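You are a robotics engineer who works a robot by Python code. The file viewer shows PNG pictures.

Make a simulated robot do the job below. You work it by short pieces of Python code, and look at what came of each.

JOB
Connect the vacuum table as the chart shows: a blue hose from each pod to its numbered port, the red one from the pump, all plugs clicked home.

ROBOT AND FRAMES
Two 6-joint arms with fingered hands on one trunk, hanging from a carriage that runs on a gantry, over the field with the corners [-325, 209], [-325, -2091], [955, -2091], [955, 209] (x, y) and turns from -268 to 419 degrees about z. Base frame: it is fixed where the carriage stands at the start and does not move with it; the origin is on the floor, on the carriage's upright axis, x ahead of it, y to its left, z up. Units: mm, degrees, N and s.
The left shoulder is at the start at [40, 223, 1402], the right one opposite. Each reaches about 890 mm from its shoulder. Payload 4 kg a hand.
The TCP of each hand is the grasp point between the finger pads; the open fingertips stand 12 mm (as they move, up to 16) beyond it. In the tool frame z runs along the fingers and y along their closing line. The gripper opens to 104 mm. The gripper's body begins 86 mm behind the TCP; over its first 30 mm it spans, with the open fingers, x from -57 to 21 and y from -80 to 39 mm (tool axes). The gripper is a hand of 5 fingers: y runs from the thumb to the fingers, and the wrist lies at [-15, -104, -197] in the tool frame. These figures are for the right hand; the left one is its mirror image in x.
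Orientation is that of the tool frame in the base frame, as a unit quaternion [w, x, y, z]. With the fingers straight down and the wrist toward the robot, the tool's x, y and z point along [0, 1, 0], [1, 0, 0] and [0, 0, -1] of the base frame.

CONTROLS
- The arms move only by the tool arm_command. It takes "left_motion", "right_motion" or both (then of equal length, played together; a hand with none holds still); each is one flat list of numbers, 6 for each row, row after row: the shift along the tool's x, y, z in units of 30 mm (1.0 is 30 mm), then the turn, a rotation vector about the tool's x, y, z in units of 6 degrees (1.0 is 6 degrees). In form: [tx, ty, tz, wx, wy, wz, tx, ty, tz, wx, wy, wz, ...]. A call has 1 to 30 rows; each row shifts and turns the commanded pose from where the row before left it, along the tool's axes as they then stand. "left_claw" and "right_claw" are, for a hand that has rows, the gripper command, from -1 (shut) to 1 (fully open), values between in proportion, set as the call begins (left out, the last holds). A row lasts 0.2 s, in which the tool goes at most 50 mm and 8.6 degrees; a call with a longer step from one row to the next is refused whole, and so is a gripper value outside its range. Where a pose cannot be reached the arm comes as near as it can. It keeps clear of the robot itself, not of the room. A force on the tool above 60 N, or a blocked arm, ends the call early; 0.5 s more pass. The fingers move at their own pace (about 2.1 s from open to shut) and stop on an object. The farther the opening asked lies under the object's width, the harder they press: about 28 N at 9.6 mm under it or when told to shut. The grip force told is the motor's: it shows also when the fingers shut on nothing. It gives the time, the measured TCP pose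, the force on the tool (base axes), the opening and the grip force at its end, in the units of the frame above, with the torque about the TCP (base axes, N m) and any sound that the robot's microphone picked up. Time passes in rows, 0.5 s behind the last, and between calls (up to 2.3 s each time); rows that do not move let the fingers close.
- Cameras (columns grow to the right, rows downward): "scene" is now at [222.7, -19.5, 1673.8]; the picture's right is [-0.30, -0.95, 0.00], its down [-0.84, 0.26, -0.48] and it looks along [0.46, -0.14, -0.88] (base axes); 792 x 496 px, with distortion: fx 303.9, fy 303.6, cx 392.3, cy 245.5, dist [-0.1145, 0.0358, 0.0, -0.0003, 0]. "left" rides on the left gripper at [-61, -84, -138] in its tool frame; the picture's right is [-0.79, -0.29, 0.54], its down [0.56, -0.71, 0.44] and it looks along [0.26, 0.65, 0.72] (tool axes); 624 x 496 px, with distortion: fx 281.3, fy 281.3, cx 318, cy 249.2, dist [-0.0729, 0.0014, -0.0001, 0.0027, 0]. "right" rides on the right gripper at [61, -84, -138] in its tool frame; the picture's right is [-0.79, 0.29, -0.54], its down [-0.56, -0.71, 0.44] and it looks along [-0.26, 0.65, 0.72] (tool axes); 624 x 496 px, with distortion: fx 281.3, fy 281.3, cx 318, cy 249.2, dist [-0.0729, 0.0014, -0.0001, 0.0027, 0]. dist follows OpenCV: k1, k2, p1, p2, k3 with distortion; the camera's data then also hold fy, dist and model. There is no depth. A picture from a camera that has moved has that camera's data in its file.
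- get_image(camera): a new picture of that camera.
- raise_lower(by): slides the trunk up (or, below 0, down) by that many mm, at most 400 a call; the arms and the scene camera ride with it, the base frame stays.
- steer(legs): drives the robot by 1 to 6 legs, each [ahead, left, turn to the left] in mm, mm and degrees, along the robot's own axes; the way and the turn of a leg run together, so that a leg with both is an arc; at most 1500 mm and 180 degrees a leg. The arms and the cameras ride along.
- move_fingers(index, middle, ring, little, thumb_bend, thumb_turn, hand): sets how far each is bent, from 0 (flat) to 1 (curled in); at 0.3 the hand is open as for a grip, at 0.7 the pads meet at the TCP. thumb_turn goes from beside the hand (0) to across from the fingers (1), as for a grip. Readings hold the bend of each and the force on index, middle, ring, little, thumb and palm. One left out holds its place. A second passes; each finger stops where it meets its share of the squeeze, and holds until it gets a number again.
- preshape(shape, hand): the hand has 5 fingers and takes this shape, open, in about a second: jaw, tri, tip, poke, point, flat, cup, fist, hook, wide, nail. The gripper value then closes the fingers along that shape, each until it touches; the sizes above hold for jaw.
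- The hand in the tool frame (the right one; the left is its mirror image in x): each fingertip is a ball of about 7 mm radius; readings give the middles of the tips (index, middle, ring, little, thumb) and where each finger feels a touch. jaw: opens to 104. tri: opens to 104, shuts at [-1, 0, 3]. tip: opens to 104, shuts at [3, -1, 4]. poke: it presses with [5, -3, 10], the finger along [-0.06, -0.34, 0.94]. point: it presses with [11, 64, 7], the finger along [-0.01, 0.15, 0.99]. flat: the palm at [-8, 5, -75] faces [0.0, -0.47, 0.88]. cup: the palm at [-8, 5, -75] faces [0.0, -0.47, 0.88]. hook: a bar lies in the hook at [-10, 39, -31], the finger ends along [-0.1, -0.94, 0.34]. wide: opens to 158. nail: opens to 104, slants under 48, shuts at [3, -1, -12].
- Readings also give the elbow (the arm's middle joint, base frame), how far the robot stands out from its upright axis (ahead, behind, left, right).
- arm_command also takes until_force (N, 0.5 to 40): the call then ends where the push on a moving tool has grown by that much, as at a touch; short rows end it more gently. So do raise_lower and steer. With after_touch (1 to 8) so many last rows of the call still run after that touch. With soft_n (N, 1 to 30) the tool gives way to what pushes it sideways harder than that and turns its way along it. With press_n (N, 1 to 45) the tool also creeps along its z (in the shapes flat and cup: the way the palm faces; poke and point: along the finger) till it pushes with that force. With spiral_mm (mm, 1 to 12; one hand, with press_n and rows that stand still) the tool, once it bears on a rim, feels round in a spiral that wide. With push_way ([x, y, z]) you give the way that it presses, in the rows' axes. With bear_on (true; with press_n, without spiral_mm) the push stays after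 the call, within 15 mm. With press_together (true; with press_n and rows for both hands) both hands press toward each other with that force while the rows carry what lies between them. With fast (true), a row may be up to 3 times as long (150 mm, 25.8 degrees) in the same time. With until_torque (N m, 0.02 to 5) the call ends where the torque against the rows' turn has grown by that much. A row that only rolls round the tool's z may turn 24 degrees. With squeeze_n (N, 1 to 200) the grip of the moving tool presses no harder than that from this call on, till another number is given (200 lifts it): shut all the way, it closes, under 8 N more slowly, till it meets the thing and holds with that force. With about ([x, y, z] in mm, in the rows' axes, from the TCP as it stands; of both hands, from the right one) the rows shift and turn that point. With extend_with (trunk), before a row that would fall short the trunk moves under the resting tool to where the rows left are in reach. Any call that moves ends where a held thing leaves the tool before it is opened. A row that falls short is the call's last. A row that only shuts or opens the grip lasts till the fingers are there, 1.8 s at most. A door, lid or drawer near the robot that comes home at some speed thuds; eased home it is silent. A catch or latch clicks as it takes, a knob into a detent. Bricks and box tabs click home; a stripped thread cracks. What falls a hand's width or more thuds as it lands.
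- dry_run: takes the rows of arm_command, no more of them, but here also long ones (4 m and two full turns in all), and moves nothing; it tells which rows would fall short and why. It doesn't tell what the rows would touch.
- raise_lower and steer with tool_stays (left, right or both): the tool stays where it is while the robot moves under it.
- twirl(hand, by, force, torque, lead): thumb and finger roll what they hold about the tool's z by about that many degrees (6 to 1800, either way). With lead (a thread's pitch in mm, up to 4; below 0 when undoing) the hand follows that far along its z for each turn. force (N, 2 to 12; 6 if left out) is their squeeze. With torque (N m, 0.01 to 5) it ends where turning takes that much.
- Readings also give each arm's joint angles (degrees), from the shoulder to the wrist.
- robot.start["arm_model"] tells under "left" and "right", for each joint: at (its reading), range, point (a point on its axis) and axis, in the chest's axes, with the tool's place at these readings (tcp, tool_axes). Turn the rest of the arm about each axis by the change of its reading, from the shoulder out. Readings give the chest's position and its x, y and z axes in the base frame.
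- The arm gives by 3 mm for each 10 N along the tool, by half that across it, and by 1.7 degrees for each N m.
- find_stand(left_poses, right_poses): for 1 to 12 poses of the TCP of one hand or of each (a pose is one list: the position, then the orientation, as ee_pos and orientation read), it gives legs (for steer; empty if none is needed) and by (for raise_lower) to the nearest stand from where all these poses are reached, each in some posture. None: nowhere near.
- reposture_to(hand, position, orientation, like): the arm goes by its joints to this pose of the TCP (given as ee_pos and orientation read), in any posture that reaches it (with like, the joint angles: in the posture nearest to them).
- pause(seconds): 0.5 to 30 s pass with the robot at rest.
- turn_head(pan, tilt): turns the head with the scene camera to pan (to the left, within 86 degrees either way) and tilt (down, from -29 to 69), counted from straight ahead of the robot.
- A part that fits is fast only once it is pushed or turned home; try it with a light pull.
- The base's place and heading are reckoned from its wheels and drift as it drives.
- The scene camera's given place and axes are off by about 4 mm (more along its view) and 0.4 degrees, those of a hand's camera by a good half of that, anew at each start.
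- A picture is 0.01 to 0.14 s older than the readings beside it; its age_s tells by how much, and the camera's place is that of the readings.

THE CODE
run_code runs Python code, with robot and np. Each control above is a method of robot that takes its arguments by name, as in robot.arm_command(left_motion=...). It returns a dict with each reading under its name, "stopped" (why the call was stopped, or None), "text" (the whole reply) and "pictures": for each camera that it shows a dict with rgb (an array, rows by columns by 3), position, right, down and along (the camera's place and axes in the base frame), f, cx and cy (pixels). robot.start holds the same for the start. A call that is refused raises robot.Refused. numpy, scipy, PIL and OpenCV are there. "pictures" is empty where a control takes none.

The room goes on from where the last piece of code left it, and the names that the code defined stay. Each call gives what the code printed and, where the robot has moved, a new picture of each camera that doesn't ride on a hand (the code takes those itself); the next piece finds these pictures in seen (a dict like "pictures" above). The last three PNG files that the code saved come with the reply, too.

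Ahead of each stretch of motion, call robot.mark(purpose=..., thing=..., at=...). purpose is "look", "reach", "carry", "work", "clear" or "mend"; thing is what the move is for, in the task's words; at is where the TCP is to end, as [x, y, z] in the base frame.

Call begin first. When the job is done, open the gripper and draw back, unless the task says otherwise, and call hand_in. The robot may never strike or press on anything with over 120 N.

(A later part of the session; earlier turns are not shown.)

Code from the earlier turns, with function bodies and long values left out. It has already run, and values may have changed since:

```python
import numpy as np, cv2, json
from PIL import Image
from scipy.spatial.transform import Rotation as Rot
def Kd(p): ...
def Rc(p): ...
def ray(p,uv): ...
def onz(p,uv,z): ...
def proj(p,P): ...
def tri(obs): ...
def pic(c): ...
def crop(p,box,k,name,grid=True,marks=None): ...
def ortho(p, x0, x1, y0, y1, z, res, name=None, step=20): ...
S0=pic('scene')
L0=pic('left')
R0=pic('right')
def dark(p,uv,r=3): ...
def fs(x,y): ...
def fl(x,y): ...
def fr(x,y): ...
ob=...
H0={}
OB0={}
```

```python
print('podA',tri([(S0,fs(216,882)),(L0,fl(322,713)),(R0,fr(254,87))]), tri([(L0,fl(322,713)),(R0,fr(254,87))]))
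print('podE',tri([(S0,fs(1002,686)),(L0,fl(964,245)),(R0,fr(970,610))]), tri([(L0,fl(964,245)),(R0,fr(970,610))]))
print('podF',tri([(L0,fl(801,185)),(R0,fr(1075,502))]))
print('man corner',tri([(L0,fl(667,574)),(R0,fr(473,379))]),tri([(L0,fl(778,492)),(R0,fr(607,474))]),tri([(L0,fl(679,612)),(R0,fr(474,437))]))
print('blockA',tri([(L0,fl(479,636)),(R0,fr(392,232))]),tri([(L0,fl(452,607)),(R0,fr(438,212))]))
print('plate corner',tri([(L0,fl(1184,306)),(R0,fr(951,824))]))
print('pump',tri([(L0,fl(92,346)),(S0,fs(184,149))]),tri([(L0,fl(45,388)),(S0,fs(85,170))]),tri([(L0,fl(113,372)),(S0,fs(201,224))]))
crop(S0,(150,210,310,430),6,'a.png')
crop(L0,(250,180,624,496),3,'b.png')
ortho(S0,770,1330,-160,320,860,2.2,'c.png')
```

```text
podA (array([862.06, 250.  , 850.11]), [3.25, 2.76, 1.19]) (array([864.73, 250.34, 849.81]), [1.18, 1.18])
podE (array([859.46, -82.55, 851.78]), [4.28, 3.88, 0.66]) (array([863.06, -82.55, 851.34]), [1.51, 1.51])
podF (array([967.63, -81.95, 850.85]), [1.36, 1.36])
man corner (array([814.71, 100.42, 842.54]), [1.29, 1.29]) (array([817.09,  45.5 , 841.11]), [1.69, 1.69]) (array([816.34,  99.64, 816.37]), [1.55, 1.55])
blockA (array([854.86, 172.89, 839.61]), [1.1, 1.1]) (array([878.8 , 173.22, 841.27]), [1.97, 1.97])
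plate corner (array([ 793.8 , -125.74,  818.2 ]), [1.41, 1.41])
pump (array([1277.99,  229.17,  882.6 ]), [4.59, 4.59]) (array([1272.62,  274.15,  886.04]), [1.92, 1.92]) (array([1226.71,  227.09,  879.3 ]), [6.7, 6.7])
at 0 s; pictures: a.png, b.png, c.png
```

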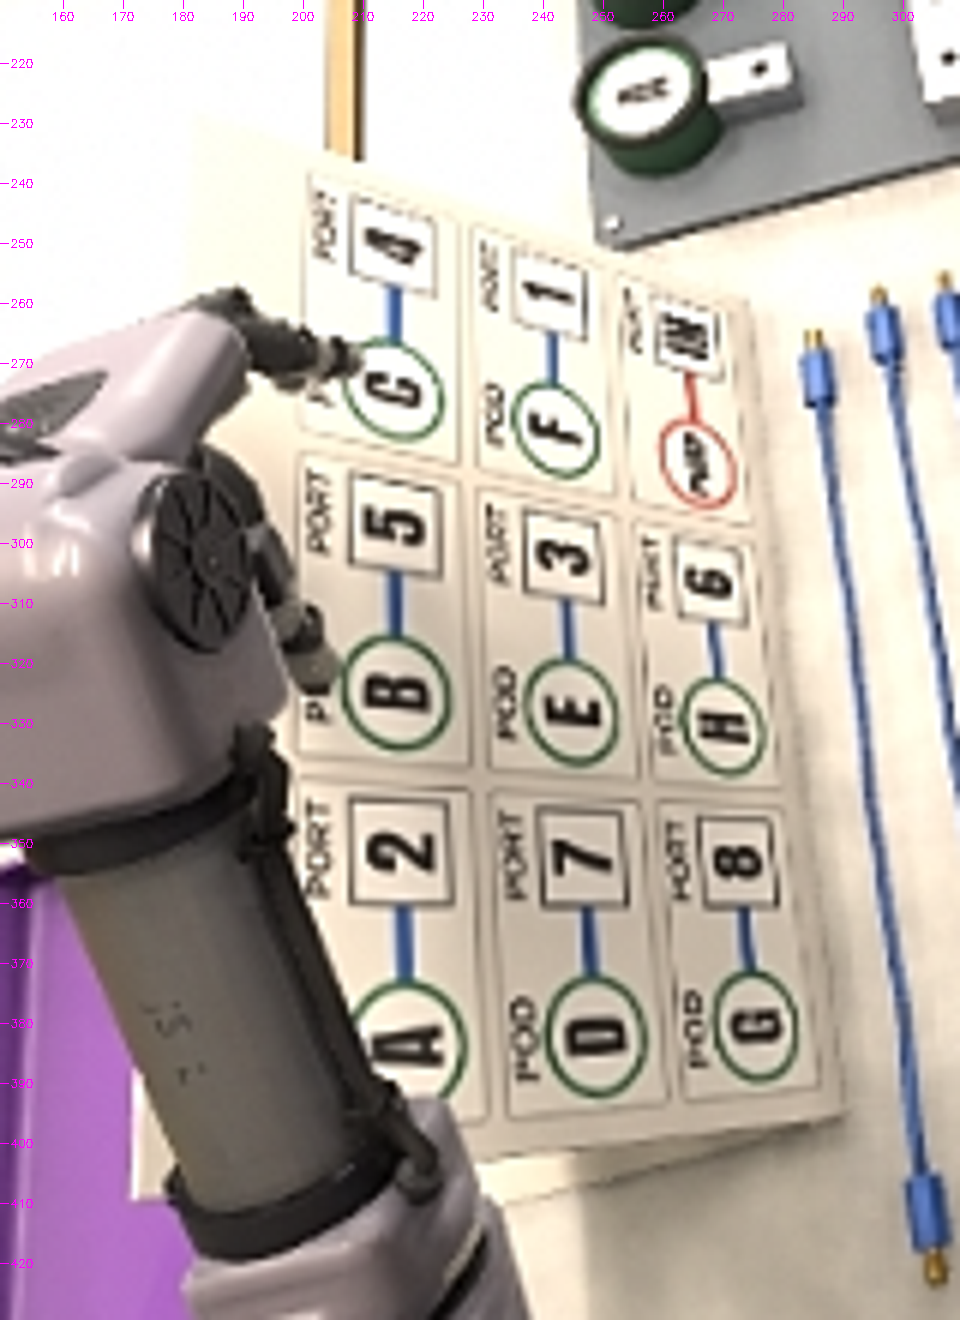

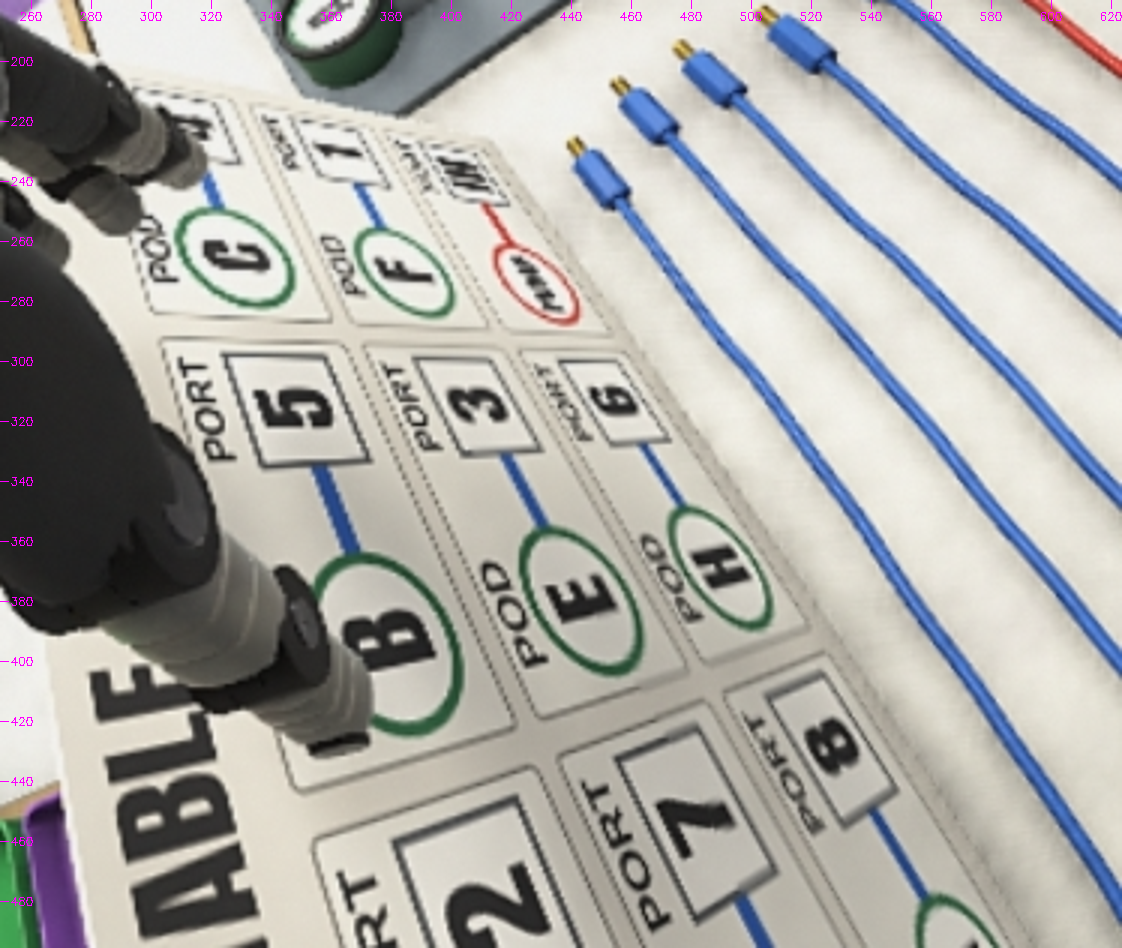

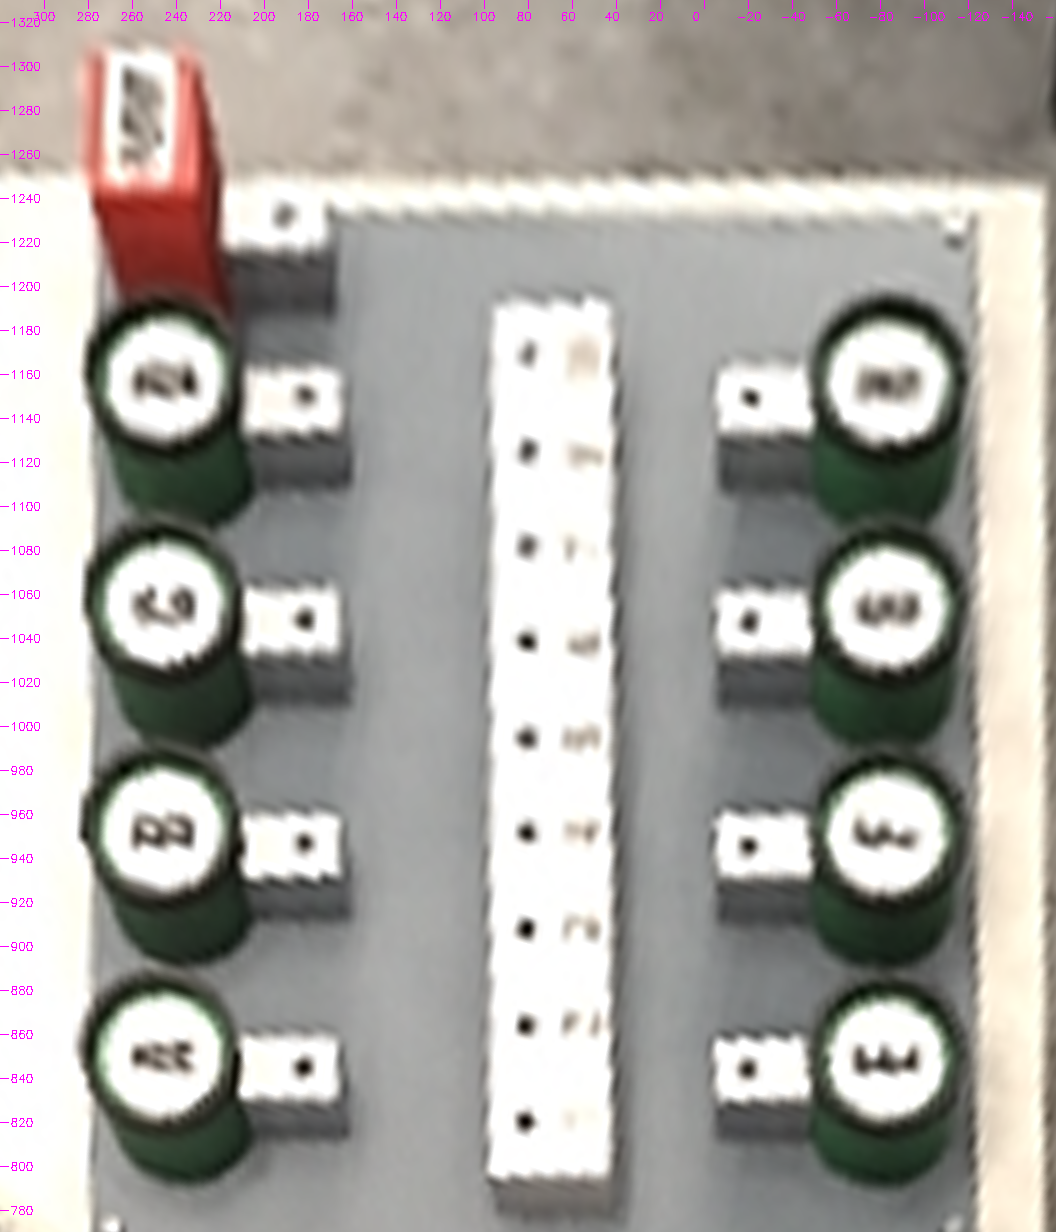

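```python
fa=lambda x,y:(150+x/6-.5,210+y/6-.5); fb=lambda x,y:(250+x/3-.5,180+y/3-.5)
for n,a,b in [('B',(397,692),(385,640)),('5',(394,527),(296,408)),('C',(393,390),(236,256)),('H',(724,727),(720,568)),('8',(738,861),(831,748)),('7',(584,856),(697,823)),('IN',(690,335),(466,176)),('corner',(748,300),(485,137))]:
    print(n,tri([(S0,fa(*a)),(L0,fb(*b))]))
AM=robot.start['arm_model']
def rod(a,t):
    return Rot.from_rotvec(np.array(a)*np.radians(t)/max(np.linalg.norm(a),1e-9)).as_matrix()
def fk(h,q,pts=False):
    m=AM[h];R=np.eye(3);t=np.zeros(3);P=[]
    for i in range(7):
        p=np.array(m['point'][i]);P.append(R@p+t)
        if i==2: continue
        Ri=rod(m['axis'][i],q[i]-m['at'][i]); t=R@(p-Ri@p)+t; R=R@Ri
    T=np.array(m['tool_axes']).T
    if pts: return R@np.array(m['tcp'])+t,R@T,P
    return R@np.array(m['tcp'])+t,R@T
from scipy.optimize import least_squares
IDX=[0,1,3,4,5,6]
def ik(h,p,R,q0=None,lim=True):
    m=AM[h];q0=np.array(m['at'] if q0 is None else q0,float)
    lo=np.array(m['range'])[IDX,0];hi=np.array(m['range'])[IDX,1]
    def f(x):
        q=np.zeros(7);q[IDX]=x;pp,RR=fk(h,q)
        return np.r_[pp-p,Rot.from_matrix(RR@R.T).as_rotvec()*200]
    r=least_squares(f,np.clip(q0[IDX],lo+.01,hi-.01),bounds=(lo,hi) if lim else (-np.inf,np.inf),xtol=1e-6,ftol=1e-6,max_nfev=40)
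    q=np.zeros(7);q[IDX]=r.x;return q,np.linalg.norm(r.fun)
def Rz(d): return rod([0,0,1],d)
def Ry(d): return rod([0,1,0],d)
def Rx(d): return rod([1,0,0],d)
RD=np.array([[0,1,0],[1,0,0],[0,0,-1.]]).T
SG={'right':1,'left':-1}
def Rtool(h,yaw,tilt):
    # yaw: heading of the closing line; tilt>0: index side up (insertion), tilt<0: index side down (pick)
    return Rz(yaw)@RD@Ry(SG[h]*tilt)
print(Rtool('right',0,40))
for dz in (-520,-440):
  for x in (350,450,550):
    q,e=ik('right',np.array([x,-205,dz]),Rtool('right',0,-50));print('pick',x,dz,q,round(e,1))
    for ph in (0,-30,-60,-90):
        q,e=ik('right',np.array([x,-60,dz+55]),Rtool('right',ph,40));print('   ins',ph,q,round(e,1))
```

```text
B (array([506.52, 333.87, 973.15]), [0.38, 0.38])
5 (array([573.96, 327.  , 985.02]), [1.93, 1.93])
C (array([629.96, 321.13, 995.75]), [1.79, 1.79])
H (array([501.76, 248.57, 838.99]), [1.53, 1.53])
8 (array([438.1 , 250.09, 840.72]), [0.85, 0.85])
7 (array([438.71, 290.56, 911.72]), [0.09, 0.09])
IN (array([708.29, 241.99, 842.17]), [2.23, 2.23])
corner (array([740.95, 220.04, 811.12]), [4.99, 4.99])
[[ 0.    1.    0.  ]
 [ 0.77  0.    0.64]
 [ 0.64  0.   -0.77]]
pick 350 -520 [ -23.73  -23.      0.     87.41 -102.41  -38.19   37.64] 28.9
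   ins 0 [-22.79 -21.69   0.   124.79  22.4  -68.5   -3.19] 0.0
   ins -30 [-30.49 -23.     0.   123.53  20.63 -47.31  11.31] 47.7
   ins -60 [-33.33 -23.     0.   118.84  13.25 -31.69  32.62] 106.8
   ins -90 [ -36.05  -23.      0.     95.53 -117.23  -17.72  172.  ] 115.0
pick 450 -520 [ -4.83 -23.     0.    74.91 -90.29 -47.54  25.53] 8.6
   ins 0 [ -6.06 -16.45   0.   110.71  21.47 -67.42   4.76] 0.0
   ins -30 [-13.04 -23.     0.   110.78   7.08 -49.16  23.01] 34.5
   ins -60 [-14.   -23.     0.   104.63  -9.61 -37.56  53.3 ] 92.7
   ins -90 [ -16.82  -23.      0.     78.33 -116.07  -30.19  172.  ] 107.1
pick 550 -520 [ 13.87 -19.43   0.    55.16 -85.16 -52.52  27.95] 0.0
   ins 0 [ 10.32 -12.05   0.    92.17  23.36 -63.14   8.54] 0.0
   ins -30 [  2.73 -23.     0.    93.48  -6.38 -45.52  35.31] 12.2
   ins -60 [ -1.52 -23.     0.    71.98 -87.02 -21.9  129.23] 53.2
   ins -90 [   6.68  -23.      0.     56.54 -101.14  -44.43  160.91] 87.5
pick 350 -440 [ -30.41  -23.      0.    100.77 -106.43  -29.54   37.93] 66.3
   ins 0 [-19.25 -23.     0.   136.3   21.76 -83.16   2.35] 13.1
   ins -30 [-28.2  -23.     0.   136.75  19.59 -63.77  16.7 ] 65.1
   ins -60 [-31.86 -23.     0.   134.65  12.02 -52.13  36.43] 124.9
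   ins -90 [-25.86 -23.     0.   132.22  -7.91 -62.44  69.1 ] 184.4
pick 450 -440 [ -6.47 -23.     0.    85.99 -87.67 -44.56  17.05] 50.1
   ins 0 [ -2.9  -21.45   0.   121.86  15.58 -81.24   8.14] 0.0
   ins -30 [ -9.43 -23.     0.   122.82   8.14 -65.99  25.06] 51.2
   ins -60 [-10.68 -23.     0.   120.13  -3.55 -58.96  48.35] 110.9
   ins -90 [ -2.1  -23.     0.   112.67 -24.04 -72.21  81.  ] 165.7
pick 550 -440 [ 12.78 -23.     0.    70.27 -78.99 -55.76  11.31] 10.0
   ins 0 [ 12.64 -14.77   0.   103.33  18.7  -75.61  13.84] 0.0
   ins -30 [  6.25 -23.     0.   105.13  -2.48 -61.69  33.2 ] 29.1
   ins -60 [  6.77 -23.     0.    99.78 -18.12 -56.68  60.88] 86.8
   ins -90 [ 17.23 -23.     0.    83.23 -42.11 -69.25  99.6 ] 133.6
at 0 s; pictures: none, as the robot has not moved
```

```python
robot.mark(purpose='reach',thing='red hose plugs',at=[684,-7,811])
r=robot.preshape(shape='tip',hand='right')
r=robot.preshape(shape='tip',hand='left')
print(r['text'])
S1=pic('scene');L1=pic('left');R1=pic('right')
crop(L1,(0,100,450,496),3,'a.png');crop(R1,(174,100,624,496),3,'b.png');crop(S1,(60,180,500,400),3,'c.png')
```

```text
time_s: 1.8
left_ee_pos: [539.8, 308.8, 1081.7]
left_orientation: [0.0, 0.707, 0.708, 0.0]
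left_contact_force: [0.4, 0.4, 0.6]
left_moment: [0.01, 0.01, 0.0]
left_gripper_width: 98.8
left_grasp_force: 0.0
left_shape: tip
left_bend: [0.32, 0.9, 0.92, 0.92, 0.3, 0.98]
left_finger forces: [0.0, 0.0, 0.0, 0.0, 0.0, 0.0]
left_fingertips: [[-10.7, 56.7, 3.3], [9.5, -3.5, -42.4], [26.4, -6.9, -50.0], [42.4, -9.7, -54.9], [-0.5, -58.3, 2.4]]
left_joint angles: [19.8, 8.6, 0.0, 112.4, 8.2, -94.9, 3.4]
left_elbow: [186.7, 272.7, 1087.0]
right_ee_pos: [584.4, -212.5, 1028.4]
right_orientation: [0.0, 0.707, 0.707, 0.0]
right_contact_force: [0.5, 0.3, 0.5]
right_moment: [0.0, 0.01, -0.01]
right_gripper_width: 104.1
right_grasp_force: 0.0
right_shape: tip
right_bend: [0.3, 0.93, 0.95, 0.96, 0.3, 0.98]
right_finger forces: [0.0, 0.1, 0.1, 0.1, 0.0, 0.0]
right_fingertips: [[10.4, 57.6, 2.4], [-9.4, -3.2, -47.0], [-26.0, -6.5, -54.7], [-41.8, -9.9, -61.1], [-0.3, -60.0, 1.7]]
right_joint angles: [22.5, -9.9, 0.0, 97.1, -9.7, -82.5, -1.2]
right_elbow: [198.1, -166.0, 1100.7]
trunk travel left (down, up): [-575.0, 225.0]
robot x, y, heading: [0.3, 3.2, 0.3]
stands out: [652.0, 94.0, 371.0, 287.0]
chest position: [0.1, 0.3, 1401.6]
chest axes: [[1.0, 0.0, 0.0], [0.0, 1.0, 0.0], [0.0, 0.0, 1.0]]
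head pan, tilt: [-17.3, 61.4]
at 2 s; pictures: scene, a.png, b.png, c.png
```

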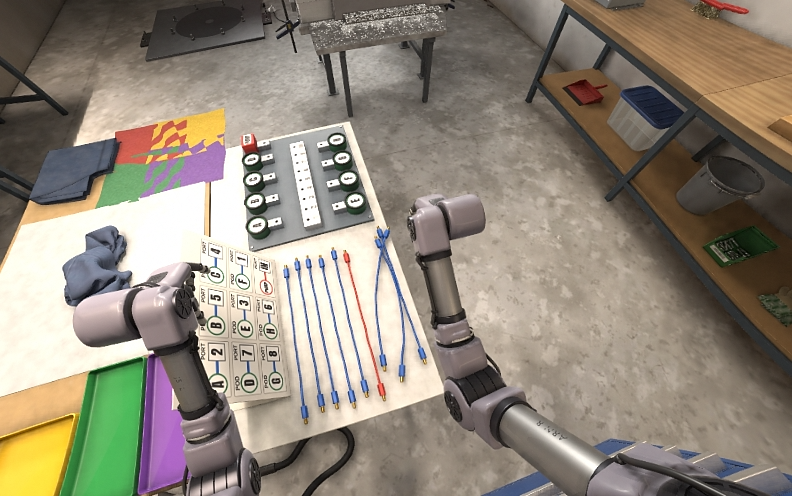

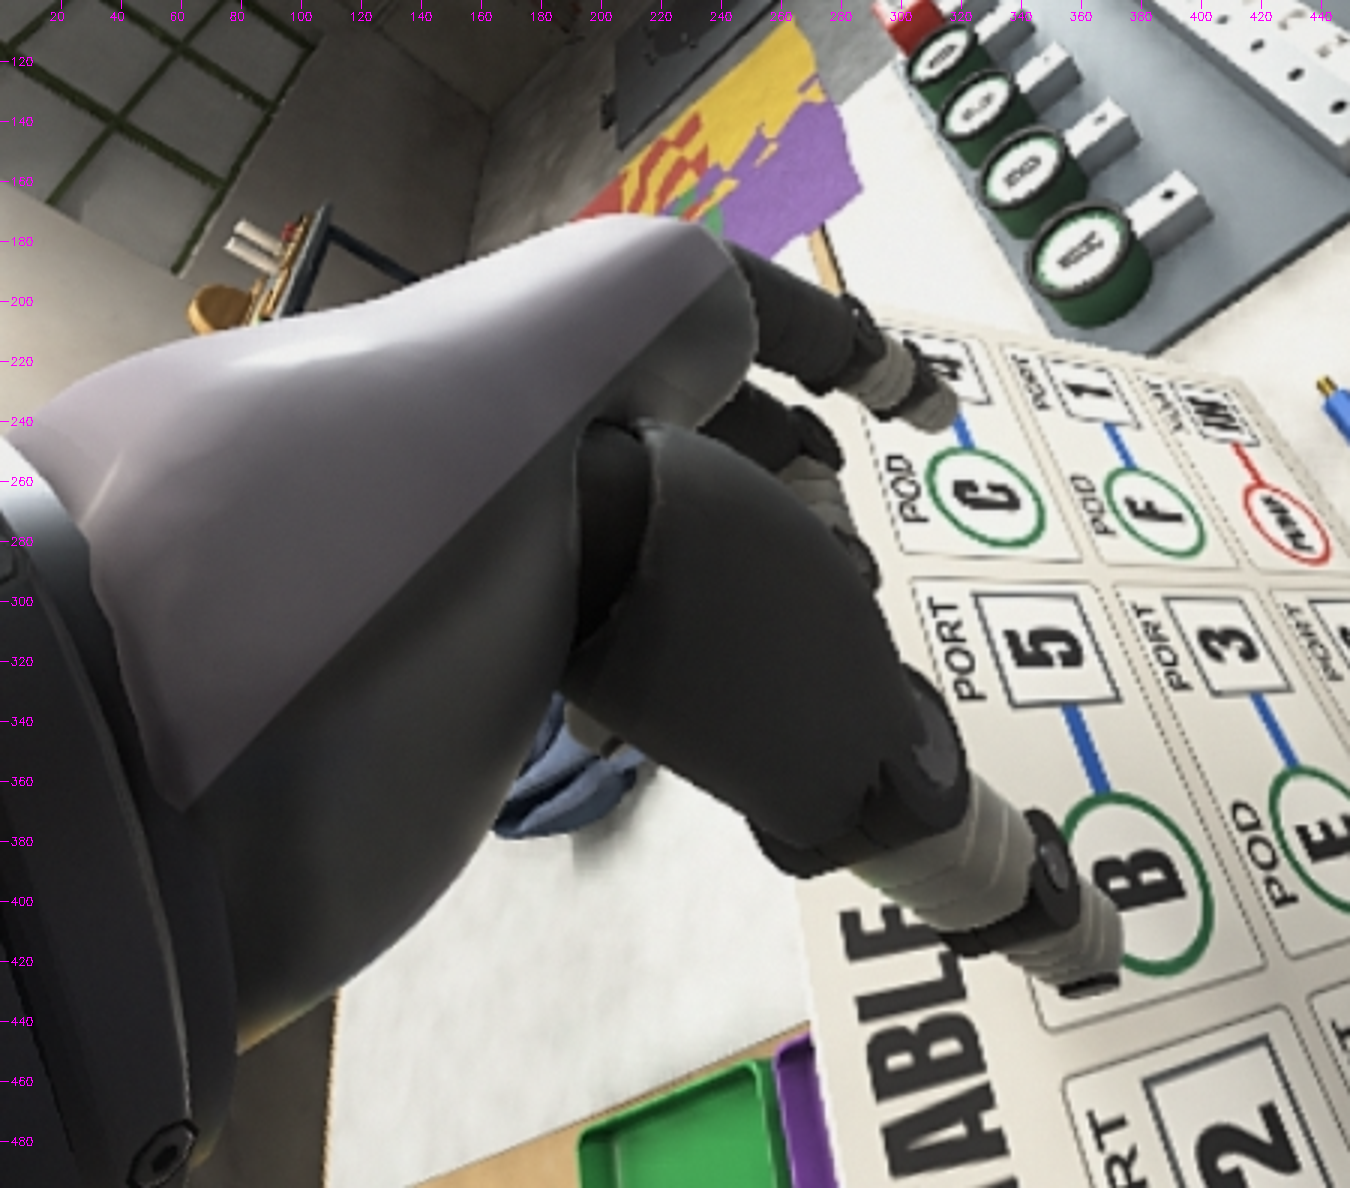

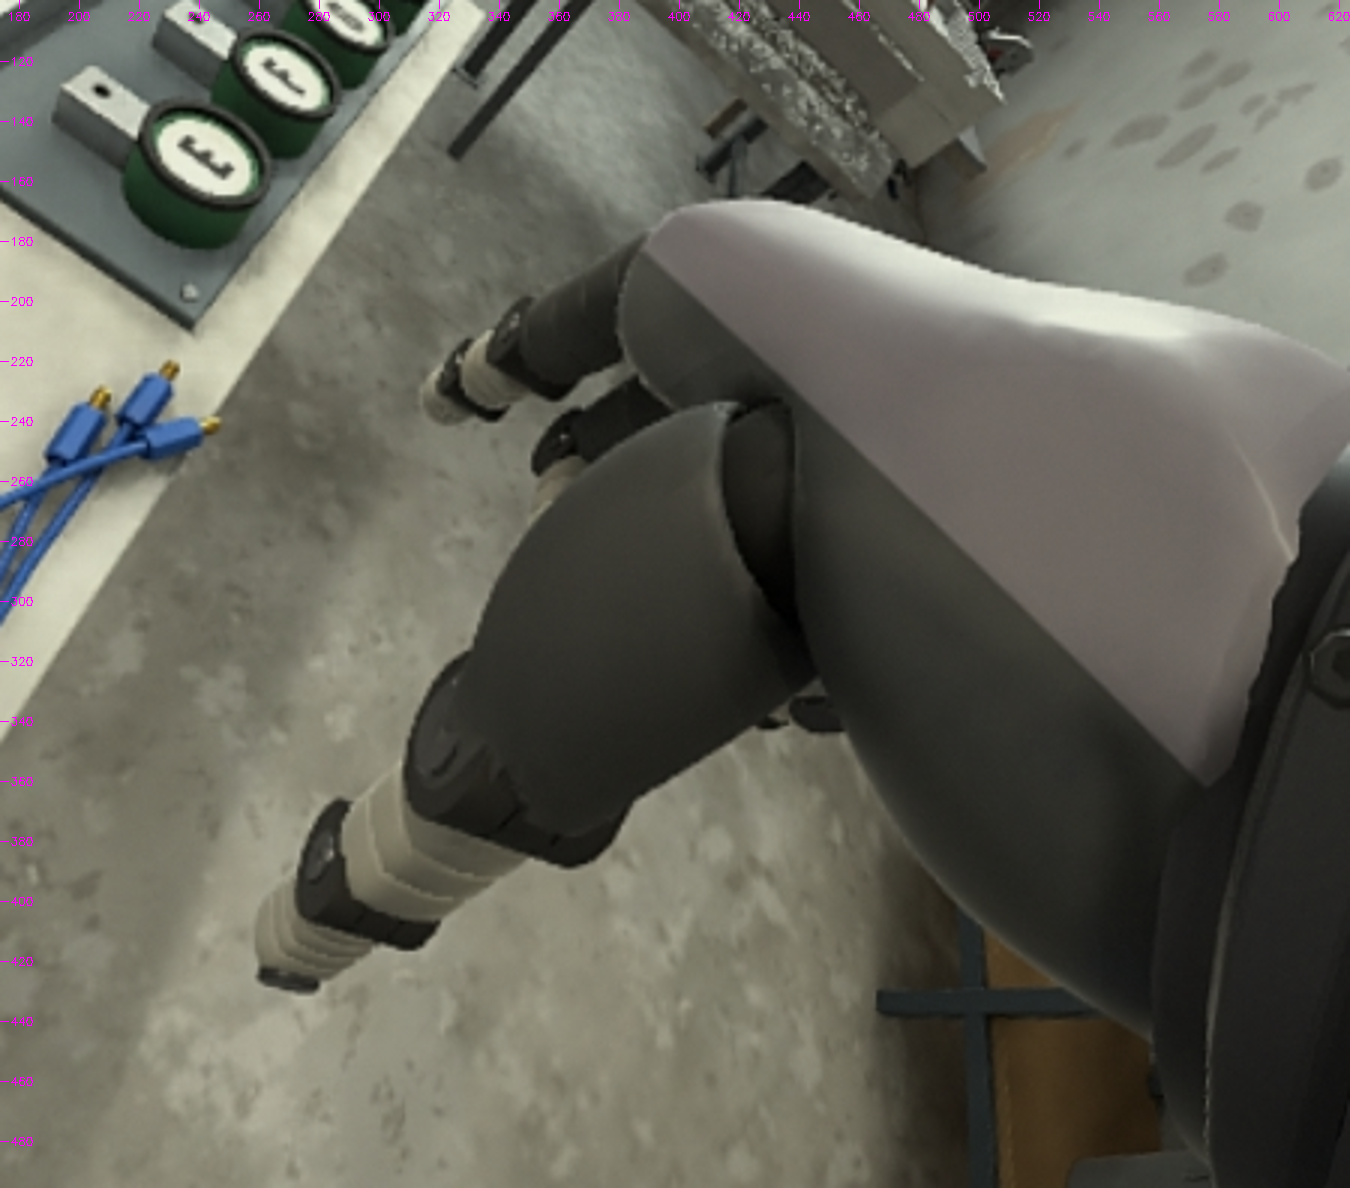

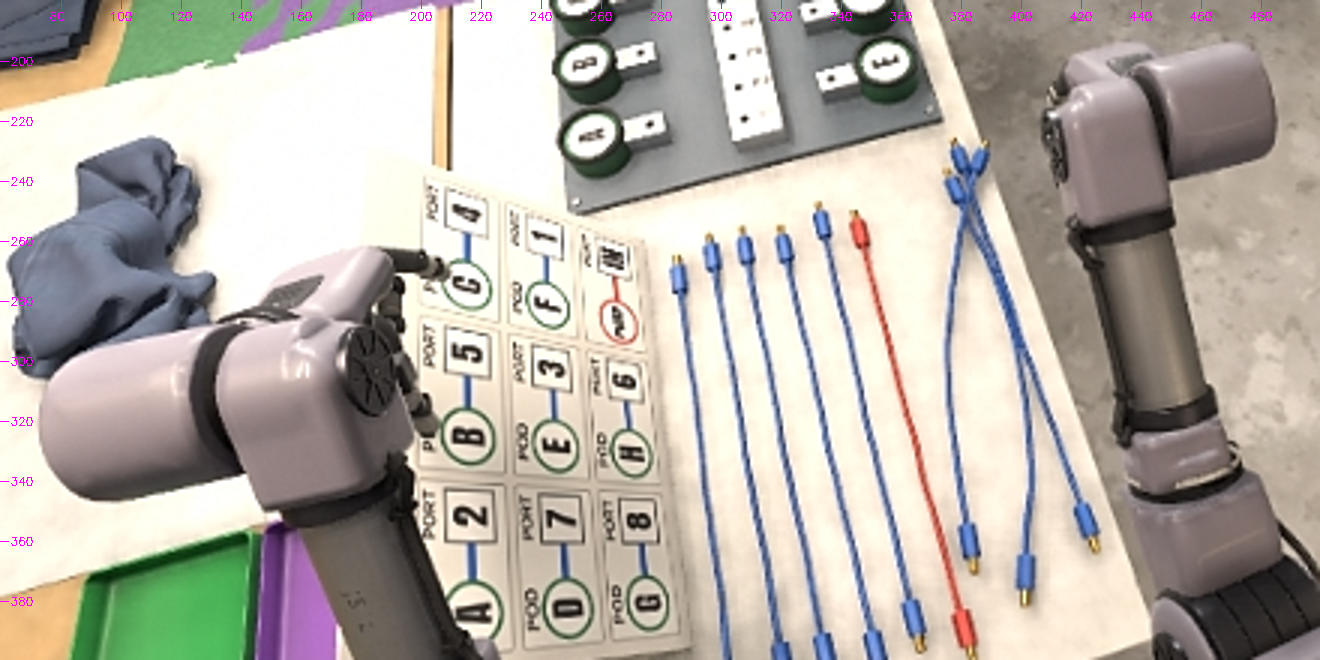

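```python
import time
ST=r
def Rq(q): return Rot.from_quat([q[1],q[2],q[3],q[0]]).as_matrix()
def quat(R):
    q=Rot.from_matrix(R).as_quat(); return [float(q[3]),float(q[0]),float(q[1]),float(q[2])]
def pose(h,s=None):
    s=ST if s is None else s
    return np.array(s[h+'_ee_pos'],float),Rq(s[h+'_orientation'])
def toolray(p,h,uv,x,s=None):
    P,R=pose(h,s);o,v=ray(p,uv);o=R.T@(o-P);v=R.T@v;return o+v*(x-o[0])/v[0]
g=lambda x,y:(174+x/3-.5,100+y/3-.5)
print('mid PIP cap',toolray(R1,'right',g(563,440),-2))
print('idx PIP cap',toolray(R1,'right',g(510,335),18),'DIP',toolray(R1,'right',g(455,368),17),'tip',toolray(R1,'right',g(443,400),10.4))
print('th MCP cap',toolray(R1,'right',g(440,757),12),'IP',toolray(R1,'right',g(320,855),9),'tip',toolray(R1,'right',g(290,950),0))
for z in (0,300,600,900): print(z,onz(S1,(610,442),z),onz(S1,(790,480),z),onz(S1,(500,494),z))
print('bench',onz(S1,(528,100),0),onz(S1,(607,197),0))
crop(S1,(440,330,792,496),4,'a.png')
for nm,uv in [('R cyl end',(484,212)),('R cyl start',(446,220)),('R cap',(411,227))]:
    o,v=ray(S1,uv); w=np.array([480.1,-227.6,1401.6-176.1]); t=(w[2]-o[2])/v[2]; print(nm,o+v*t)
```

```text
mid PIP cap [ -2.    35.68 -30.15]
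idx PIP cap [ 18.    48.11 -33.15] DIP [17.   59.75 -6.29] tip [10.4  67.41 12.14]
th MCP cap [ 12.   -42.05 -45.19] IP [  9.   -50.58 -12.48] tip [  0.   -60.98   7.01]
0 [-282.43 -989.63    0.  ] [ -622.53 -1672.76    -0.  ] [-290.72 -376.64    0.  ]
300 [-191.9  -815.75  300.  ] [ -471.04 -1376.44   300.  ] [-198.7  -312.63  300.  ]
600 [-101.36 -641.87  600.  ] [ -319.54 -1080.12   600.  ] [-106.68 -248.62  600.  ]
900 [ -10.82 -467.99  900.  ] [-168.05 -783.8   900.  ] [ -14.65 -184.61  900.  ]
bench [ 2164.49 -1910.59     0.  ] [ 1014.31 -1910.55     0.  ]
R cyl end [ 472.87 -271.1  1225.5 ]
R cyl start [ 477.03 -198.   1225.5 ]
R cap [ 481.48 -133.96 1225.5 ]
at 2 s; pictures: a.png
```

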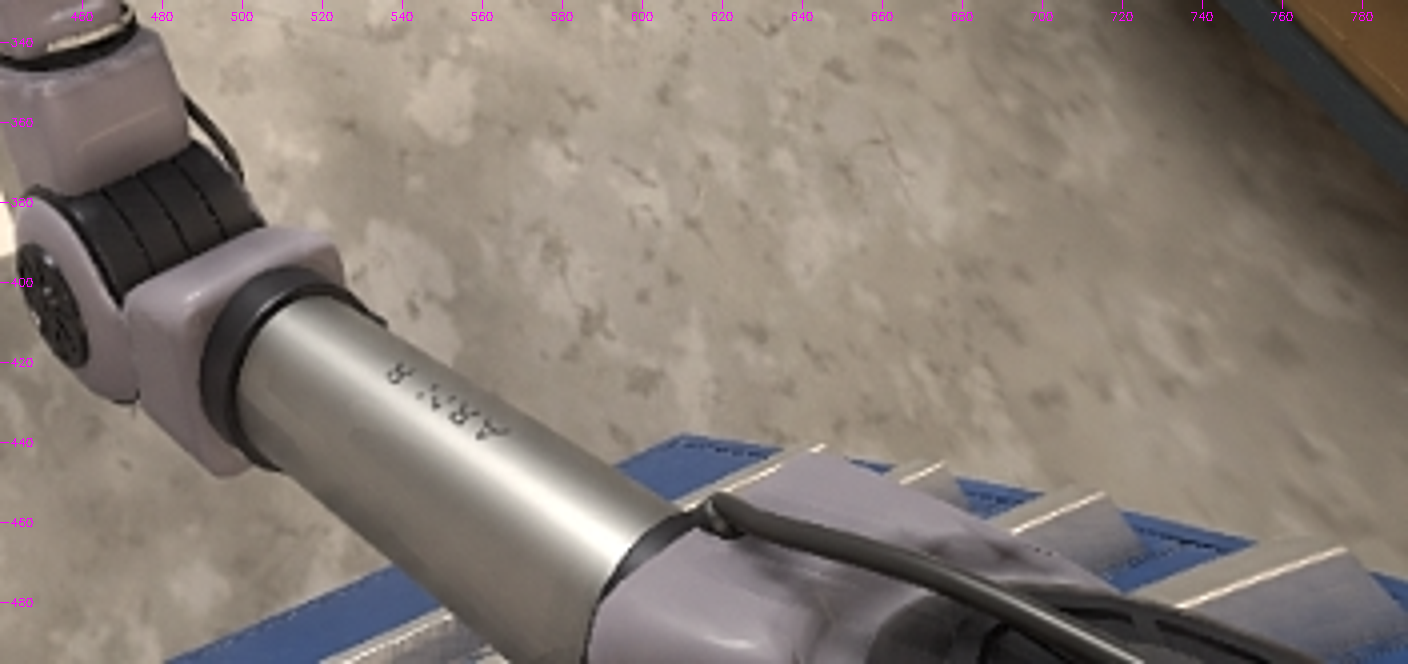

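```python
def margin(h,q):
    rg=np.array(AM[h]['range'])[IDX];x=q[IDX];return float(np.min(np.minimum(x-rg[:,0],rg[:,1]-x)))
PIN=lambda h:np.array([SG[h]*4.,0,4.])
for tilt in (50,45):
 for dz in (-640,-590,-520,-450):
  for x in (450,500,550,600,650):
    R=Rtool('right',0,-tilt);p=np.array([x,-203,dz])-R@PIN('right')
    q,e=ik('right',p,R,[10,-15,0,55,-85,-50,28],lim=False)
    _,_,P=fk('right',q,True)
    if e<1: print(tilt,dz,x,q.round(0),'m',round(margin('right',q)),'wrist',P[5].round(0),'fore',P[4].round(0),'elb',P[3].round(0))
def rows_to(P0,R0,poses):
    out=[];P,R=P0,R0
    for P1,R1 in poses:
        out+=list(R.T@(P1-P)/30)+list(np.degrees(Rot.from_matrix(R.T@R1).as_rotvec())/6);P,R=P1,R1
    return [float(a) for a in out]
def interp(P0,R0,P1,R1,n):
    rv=Rot.from_matrix(R0.T@R1).as_rotvec()
    return [(P0+(P1-P0)*t,R0@Rot.from_rotvec(rv*t).as_matrix()) for t in np.arange(1,n+1)/n]
for tilt,x,z in [(50,520,812),(45,520,812),(40,520,812)]:
    mm={}
    for h in('left','right'):
        R=Rtool(h,0,-tilt);p=np.array([x,-SG[h]*203,z])-R@PIN(h)
        mm[h+'_motion']=rows_to(*pose(h),interp(*pose(h),p,R,10))
    print(tilt,robot.dry_run(**mm)['text'])
```

```text
50 -640 450 [   4.  -16.    0.   45. -101.  -49.   54.] m 7 wrist [ 346.  -61. -496.] fore [ 147. -102. -412.] elb [  93. -127. -328.]
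50 -640 500 [  15.  -15.    0.   31. -101.  -50.   58.] m 8 wrist [ 395.  -61. -496.] fore [ 204. -110. -401.] elb [ 155. -136. -314.]
50 -590 450 [ -1. -20.   0.  60. -95. -48.  40.] m 3 wrist [ 346.  -61. -446.] fore [ 133.  -83. -397.] elb [  63. -108. -325.]
50 -590 500 [  8. -18.   0.  50. -93. -50.  42.] m 5 wrist [ 396.  -61. -446.] fore [ 185.  -91. -394.] elb [ 117. -118. -320.]
50 -590 550 [ 19. -16.   0.  35. -93. -51.  47.] m 7 wrist [ 446.  -61. -446.] fore [ 240. -102. -381.] elb [ 179. -129. -302.]
50 -520 450 [ -5. -25.   0.  77. -90. -48.  23.] m -2 wrist [ 346.  -61. -376.] fore [ 127.  -55. -368.] elb [  42.  -77. -313.]
50 -520 500 [  4. -22.   0.  68. -87. -51.  24.] m 1 wrist [ 396.  -61. -376.] fore [ 177.  -66. -370.] elb [  92.  -91. -315.]
50 -520 550 [ 14. -20.   0.  56. -85. -53.  27.] m 3 wrist [ 446.  -61. -376.] fore [ 227.  -78. -365.] elb [ 146. -105. -307.]
50 -520 600 [ 25. -18.   0.  41. -84. -53.  33.] m 5 wrist [ 496.  -61. -376.] fore [ 280.  -91. -350.] elb [ 204. -119. -286.]
50 -520 650 [ 41. -15.   0.  14. -88. -52.  47.] m 8 wrist [ 546.  -61. -376.] fore [ 342. -108. -311.] elb [ 281. -134. -232.]
50 -450 450 [ -7. -32.   0.  90. -86. -49.   7.] m -9 wrist [ 346.  -61. -306.] fore [ 131.  -25. -331.] elb [  36.  -41. -294.]
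50 -450 500 [  3. -28.   0.  81. -83. -53.   8.] m -5 wrist [ 396.  -61. -306.] fore [ 180.  -41. -338.] elb [  85.  -62. -302.]
50 -450 550 [ 12. -24.   0.  71. -80. -56.  11.] m -1 wrist [ 446.  -61. -306.] fore [ 229.  -56. -337.] elb [ 136.  -81. -300.]
50 -450 600 [ 22. -21.   0.  58. -78. -57.  16.] m 2 wrist [ 496.  -61. -306.] fore [ 278.  -71. -329.] elb [ 188.  -99. -287.]
50 -450 650 [ 33. -18.   0.  41. -78. -57.  24.] m 5 wrist [ 546.  -61. -306.] fore [ 328.  -85. -309.] elb [ 243. -115. -258.]
45 -640 450 [  2. -16.   0.  50. -95. -45.  50.] m 7 wrist [ 346.  -74. -484.] fore [ 141. -103. -410.] elb [  82. -127. -329.]
45 -640 500 [ 12. -15.   0.  38. -94. -46.  53.] m 8 wrist [ 396.  -74. -484.] fore [ 196. -111. -403.] elb [ 140. -136. -319.]
45 -640 550 [ 27. -13.   0.  16. -98. -47.  64.] m 10 wrist [ 445.  -74. -484.] fore [ 261. -124. -378.] elb [ 217. -147. -287.]
45 -590 450 [ -2. -20.   0.  65. -88. -46.  35.] m 3 wrist [ 346.  -74. -434.] fore [ 130.  -84. -394.] elb [  57. -107. -325.]
45 -590 500 [  7. -18.   0.  55. -87. -47.  37.] m 5 wrist [ 396.  -74. -434.] fore [ 181.  -92. -391.] elb [ 109. -117. -322.]
45 -590 550 [ 17. -16.   0.  41. -86. -48.  42.] m 7 wrist [ 446.  -74. -434.] fore [ 235. -103. -381.] elb [ 168. -129. -307.]
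45 -590 600 [ 32. -14.   0.  18. -90. -48.  54.] m 9 wrist [ 496.  -74. -434.] fore [ 297. -117. -352.] elb [ 242. -141. -268.]
45 -520 450 [ -6. -25.   0.  80. -82. -47.  18.] m -2 wrist [ 346.  -74. -364.] fore [ 127.  -55. -363.] elb [  39.  -75. -312.]
45 -520 500 [  3. -23.   0.  71. -80. -50.  19.] m 0 wrist [ 396.  -74. -364.] fore [ 176.  -67. -365.] elb [  89.  -90. -315.]
45 -520 550 [ 13. -20.   0.  60. -78. -51.  23.] m 3 wrist [ 446.  -74. -364.] fore [ 226.  -79. -361.] elb [ 141. -105. -308.]
45 -520 600 [ 23. -18.   0.  46. -78. -52.  28.] m 5 wrist [ 496.  -74. -364.] fore [ 278.  -92. -349.] elb [ 197. -119. -290.]
45 -520 650 [ 37. -15.   0.  24. -80. -50.  40.] m 8 wrist [ 546.  -74. -364.] fore [ 334. -107. -319.] elb [ 264. -134. -248.]
45 -450 450 [ -7. -32.   0.  93. -79. -49.   2.] m -9 wrist [ 346.  -74. -294.] fore [ 134.  -25. -325.] elb [  37.  -39. -292.]
45 -450 500 [  3. -28.   0.  84. -76. -53.   4.] m -5 wrist [ 396.  -74. -294.] fore [ 182.  -42. -332.] elb [  85.  -61. -302.]
45 -450 550 [ 12. -24.   0.  74. -73. -56.   8.] m -1 wrist [ 446.  -74. -294.] fore [ 230.  -58. -332.] elb [ 135.  -81. -300.]
45 -450 600 [ 21. -21.   0.  62. -71. -57.  13.] m 2 wrist [ 496.  -74. -294.] fore [ 279.  -73. -325.] elb [ 186.  -99. -288.]
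45 -450 650 [ 32. -18.   0.  46. -71. -56.  20.] m 5 wrist [ 546.  -74. -294.] fore [ 327.  -87. -307.] elb [ 239. -115. -261.]
50 left hand would fall short: row 4, 5, 6, 7, 8, 9, 10 (row 4: the arm would meet the robot's body; short by 8.0 mm and 1.0 degrees; no clear posture reaches the last pose from here; it does with the tool turned by [0.0, -19.0, -23.0] degrees about the base axes; with extend_with the robot looks for a place from which the rows are in reach)
right hand would fall short: row 1, 2, 3, 4, 5, 6, 7, 8, 9, 10 (row 1: the arm would meet the robot's body; short by 4.0 mm and 1.0 degrees; no clear posture reaches the last pose from here; it does with the tool turned by [21.0, 14.0, -16.0] degrees about the base axes; with extend_with the robot looks for a place from which the rows are in reach)
left fingertips at the last pose, as now bent (base frame): [[578.0, 198.0, 806.0], [517.0, 177.0, 851.0], [514.0, 181.0, 869.0], [510.0, 187.0, 885.0], [462.0, 204.0, 816.0]]
right fingertips at the last pose, as now bent (base frame): [[579.0, -198.0, 807.0], [517.0, -173.0, 856.0], [514.0, -177.0, 873.0], [511.0, -183.0, 889.0], [461.0, -204.0, 816.0]]
45 left hand would fall short: row 5, 6, 7, 8, 9, 10 (row 5: the arm would meet the robot's body; short by 28.0 mm and 4.0 degrees; no clear posture reaches the last pose from here; it does with the tool turned by [0.0, -21.0, -21.0] degrees about the base axes; with extend_with the robot looks for a place from which the rows are in reach)
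right hand would fall short: row 2, 3, 4, 5, 6, 7, 8, 9, 10 (row 2: the arm would meet the robot's body; short by 22.0 mm and 4.0 degrees; no clear posture reaches the last pose from here; it does with the tool turned by [21.0, -15.0, 15.0] degrees about the base axes; with extend_with the robot looks for a place from which the rows are in reach)
left fingertips at the last pose, as now bent (base frame): [[578.0, 197.0, 807.0], [517.0, 180.0, 854.0], [514.0, 186.0, 871.0], [510.0, 193.0, 886.0], [462.0, 204.0, 816.0]]
right fingertips at the last pose, as now bent (base frame): [[579.0, -198.0, 808.0], [517.0, -177.0, 858.0], [514.0, -183.0, 875.0], [511.0, -190.0, 891.0], [461.0, -205.0, 816.0]]
40 left hand would fall short: row 5, 6, 7, 8, 9, 10 (row 5: the arm would meet the robot's body; short by 19.0 mm and 3.0 degrees; the last pose is in reach with the trunk moved by 50.0 mm; with extend_with the robot looks for a place from which the rows are in reach)
right hand would fall short: row 2, 3, 4, 5, 6, 7, 8, 9, 10 (row 2: the arm would meet the robot's body; short by 22.0 mm and 4.0 degrees; the last pose is in reach with the trunk moved by 50.0 mm; with extend_with the robot looks for a place from which the rows are in reach)
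left fingertips at the last pose, as now bent (base frame): [[578.0, 197.0, 808.0], [517.0, 184.0, 856.0], [514.0, 191.0, 872.0], [510.0, 200.0, 887.0], [462.0, 205.0, 816.0]]
right fingertips at the last pose, as now bent (base frame): [[579.0, -197.0, 808.0], [517.0, -181.0, 860.0], [514.0, -188.0, 877.0], [511.0, -196.0, 892.0], [461.0, -205.0, 816.0]]
at 2 s; pictures: scene
```

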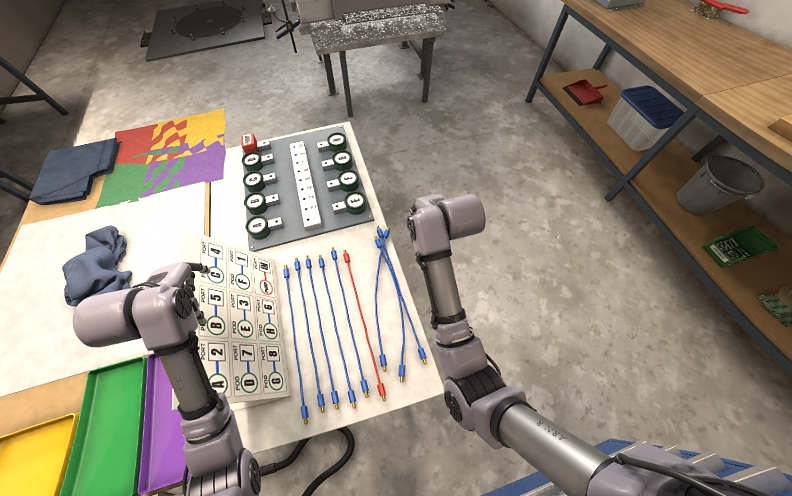

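```python
import re
def chest(s=None):
    s=ST if s is None else s
    return np.array(s['chest position'],float),np.array(s['chest axes'],float).T
def dry_q(h,q,n=8):
    C,RC=chest();q0=np.array(ST[h+'_joint angles'])
    ps=[]
    for t in np.arange(1,n+1)/n:
        p,R=fk(h,q0+(np.array(q)-q0)*t);ps.append((C+RC@p,RC@R))
    return robot.dry_run(**{h+'_motion':rows_to(*pose(h),ps)})
t0=time.time()
r=dry_q('right',[30,-15,0,60,-80,-50,30]);print(r.keys(),r['text'],time.time()-t0)
def okq(h,q):
    t=dry_q(h,q)['text'].split('\n')[0]
    return 'fall short' not in t,t
for J1,J4 in [(-10,80),(0,70),(10,60),(20,45),(20,80),(30,30),(30,70),(40,20),(40,60),(50,50),(60,40)]:
    lo,hi=-23,5
    for _ in range(5):
        m=(lo+hi)/2
        if okq('right',[J1,m,0,J4,-80,-50,30])[0]: hi=m
        else: lo=m
    _,_,P=fk('right',[J1,hi,0,J4,-80,-50,30],True)
    print(J1,J4,'J2min',hi,'elbow',P[3].round(0),'wrist',P[5].round(0),okq('right',[J1,lo,0,J4,-80,-50,30])[1][:120])
```

```text
dict_keys(['stopped', 'text', 'every row is in reach', 'right fingertips at the last pose, as now bent (base frame)', 'pictures']) every row is in reach
right fingertips at the last pose, as now bent (base frame): [[743.0, -249.0, 1076.0], [668.0, -223.0, 1099.0], [659.0, -228.0, 1114.0], [650.0, -234.0, 1127.0], [630.0, -249.0, 1040.0]] 0.2144181728363037
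-10 80 J2min -10.75 elbow [  11. -159. -338.] wrist [ 312. -165. -416.] right hand would fall short: row 8 (row 8: the arm would meet the robot's body; short by 15.0 mm and 4.0 degrees; the la
0 70 J2min -10.75 elbow [  70. -159. -338.] wrist [ 371. -155. -415.] right hand would fall short: row 8 (row 8: the arm would meet the robot's body; short by 9.0 mm and 3.0 degrees; the las
10 60 J2min -10.75 elbow [ 129. -159. -328.] wrist [ 430. -146. -404.] right hand would fall short: row 6, 7, 8 (row 6: the arm would meet the robot's body; short by 17.0 mm and 7.0 degrees; 
20 45 J2min -11.625 elbow [ 184. -154. -306.] wrist [ 476. -125. -407.] right hand would fall short: row 7, 8 (row 7: the arm would meet the robot's body; short by 10.0 mm and 4.0 degrees; the
20 80 J2min -11.625 elbow [ 184. -154. -306.] wrist [ 483. -160. -223.] right hand would fall short: row 7, 8 (row 7: the arm would meet the robot's body; short by 9.0 mm and 4.0 degrees; the 
30 30 J2min -15.125 elbow [ 232. -133. -273.] wrist [ 513.  -78. -395.] right hand would fall short: row 8 (row 8: the arm would meet the robot's body; short by 18.0 mm and 5.0 degrees; the la
30 70 J2min -15.125 elbow [ 232. -133. -273.] wrist [ 531. -124. -188.] right hand would fall short: row 8 (row 8: the arm would meet the robot's body; short by 19.0 mm and 5.0 degrees; the la
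40 20 J2min -18.625 elbow [ 273. -113. -230.] wrist [ 549.  -34. -349.] right hand would fall short: row 8 (row 8: the arm would meet the robot's body; short by 21.0 mm and 5.0 degrees; the la
40 60 J2min -18.625 elbow [ 273. -113. -230.] wrist [ 569.  -83. -143.] right hand would fall short: row 8 (row 8: the arm would meet the robot's body; short by 24.0 mm and 5.0 degrees; the la
50 50 J2min -22.125 elbow [ 304.  -93. -182.] wrist [596. -38. -91.] right hand would fall short: row 7, 8 (row 7: the arm would meet the robot's body; short by 27.0 mm and 4.0 degrees; the
60 40 J2min -22.125 elbow [ 331.  -93. -133.] wrist [620. -22. -43.] every row is in reach
at 2 s; pictures: scene
```

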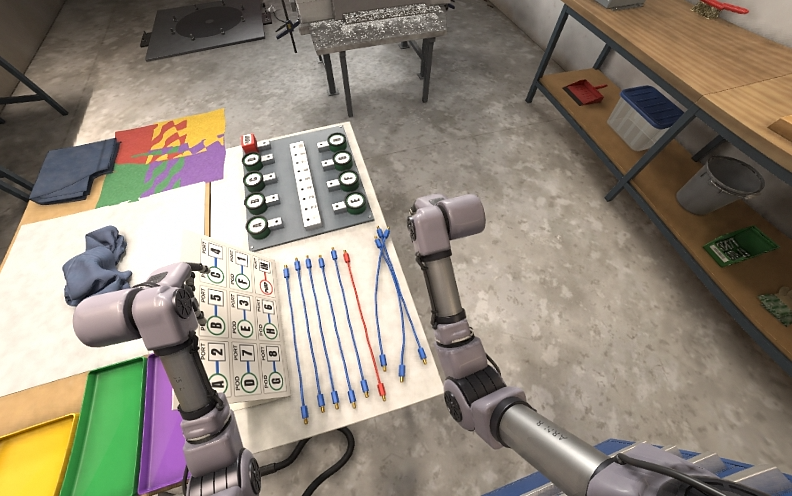

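```python
def j2min(J1): return np.interp(J1,[15,20,30,40,50],[-10.75,-11.6,-15.1,-18.6,-22])
for tilt in (50,46):
  for dz,x in [(-560,620),(-520,640),(-520,650),(-480,665),(-480,675),(-450,685),(-420,700)]:
    mm={};
    for h in('left','right'):
        R=Rtool(h,0,-tilt);p=np.array([x,-SG[h]*203,1401.6+dz])-R@PIN(h)
        Rm=Rtool(h,0,-10);pm=np.array([x,-SG[h]*230,1401.6+dz+60])
        mm[h+'_motion']=rows_to(*pose(h),interp(*pose(h),pm,Rm,5)+interp(pm,Rm,p,R,6))
    q,e=ik('right',p-np.array([0,0,1401.6]),R,[30,-15,0,30,-85,-50,40],lim=False)
    t=robot.dry_run(**mm)['text'].split('\n')
    print(tilt,dz,x,q.round(0),round(q[1]-j2min(q[0]),1),[a[:130] for a in t if 'fingertips' not in a])
```

```text
50 -560 620 [ 38. -14.   0.  11. -93. -52.  55.] 3.4 ["right hand would fall short: row 9, 10, 11 (row 9: the arm would meet the robot's body; short by 10.0 mm and 7.0 degrees; another "]
50 -520 640 [ 36. -16.   0.  22. -86. -53.  43.] 1.8 ['every row is in reach']
50 -520 650 [ 41. -15.   0.  14. -88. -52.  47.] 4.0 ['every row is in reach']
50 -480 665 [ 40. -16.   0.  24. -82. -54.  36.] 2.3 ['every row is in reach']
50 -480 675 [ 44. -16.   0.  16. -83. -54.  41.] 4.4 ['every row is in reach']
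50 -450 685 [ 44. -16.   0.  23. -79. -55.  33.] 3.5 ['every row is in reach']
50 -420 700 [ 46. -17.   0.  24. -76. -57.  29.] 4.1 ['every row is in reach']
46 -560 620 [ 33. -14.   0.  21. -87. -49.  48.] 1.8 ['every row is in reach']
46 -520 640 [ 34. -16.   0.  29. -81. -51.  38.] 0.9 ['every row is in reach']
46 -520 650 [ 38. -15.   0.  22. -82. -51.  41.] 2.7 ['every row is in reach']
46 -480 665 [ 38. -16.   0.  30. -76. -53.  32.] 1.7 ['every row is in reach']
46 -480 675 [ 41. -16.   0.  24. -77. -52.  35.] 3.5 ['every row is in reach']
46 -450 685 [ 42. -16.   0.  29. -74. -54.  29.] 2.9 ['every row is in reach']
46 -420 700 [ 45. -17.   0.  29. -71. -56.  25.] 3.7 ['every row is in reach']
at 2 s; pictures: scene
```

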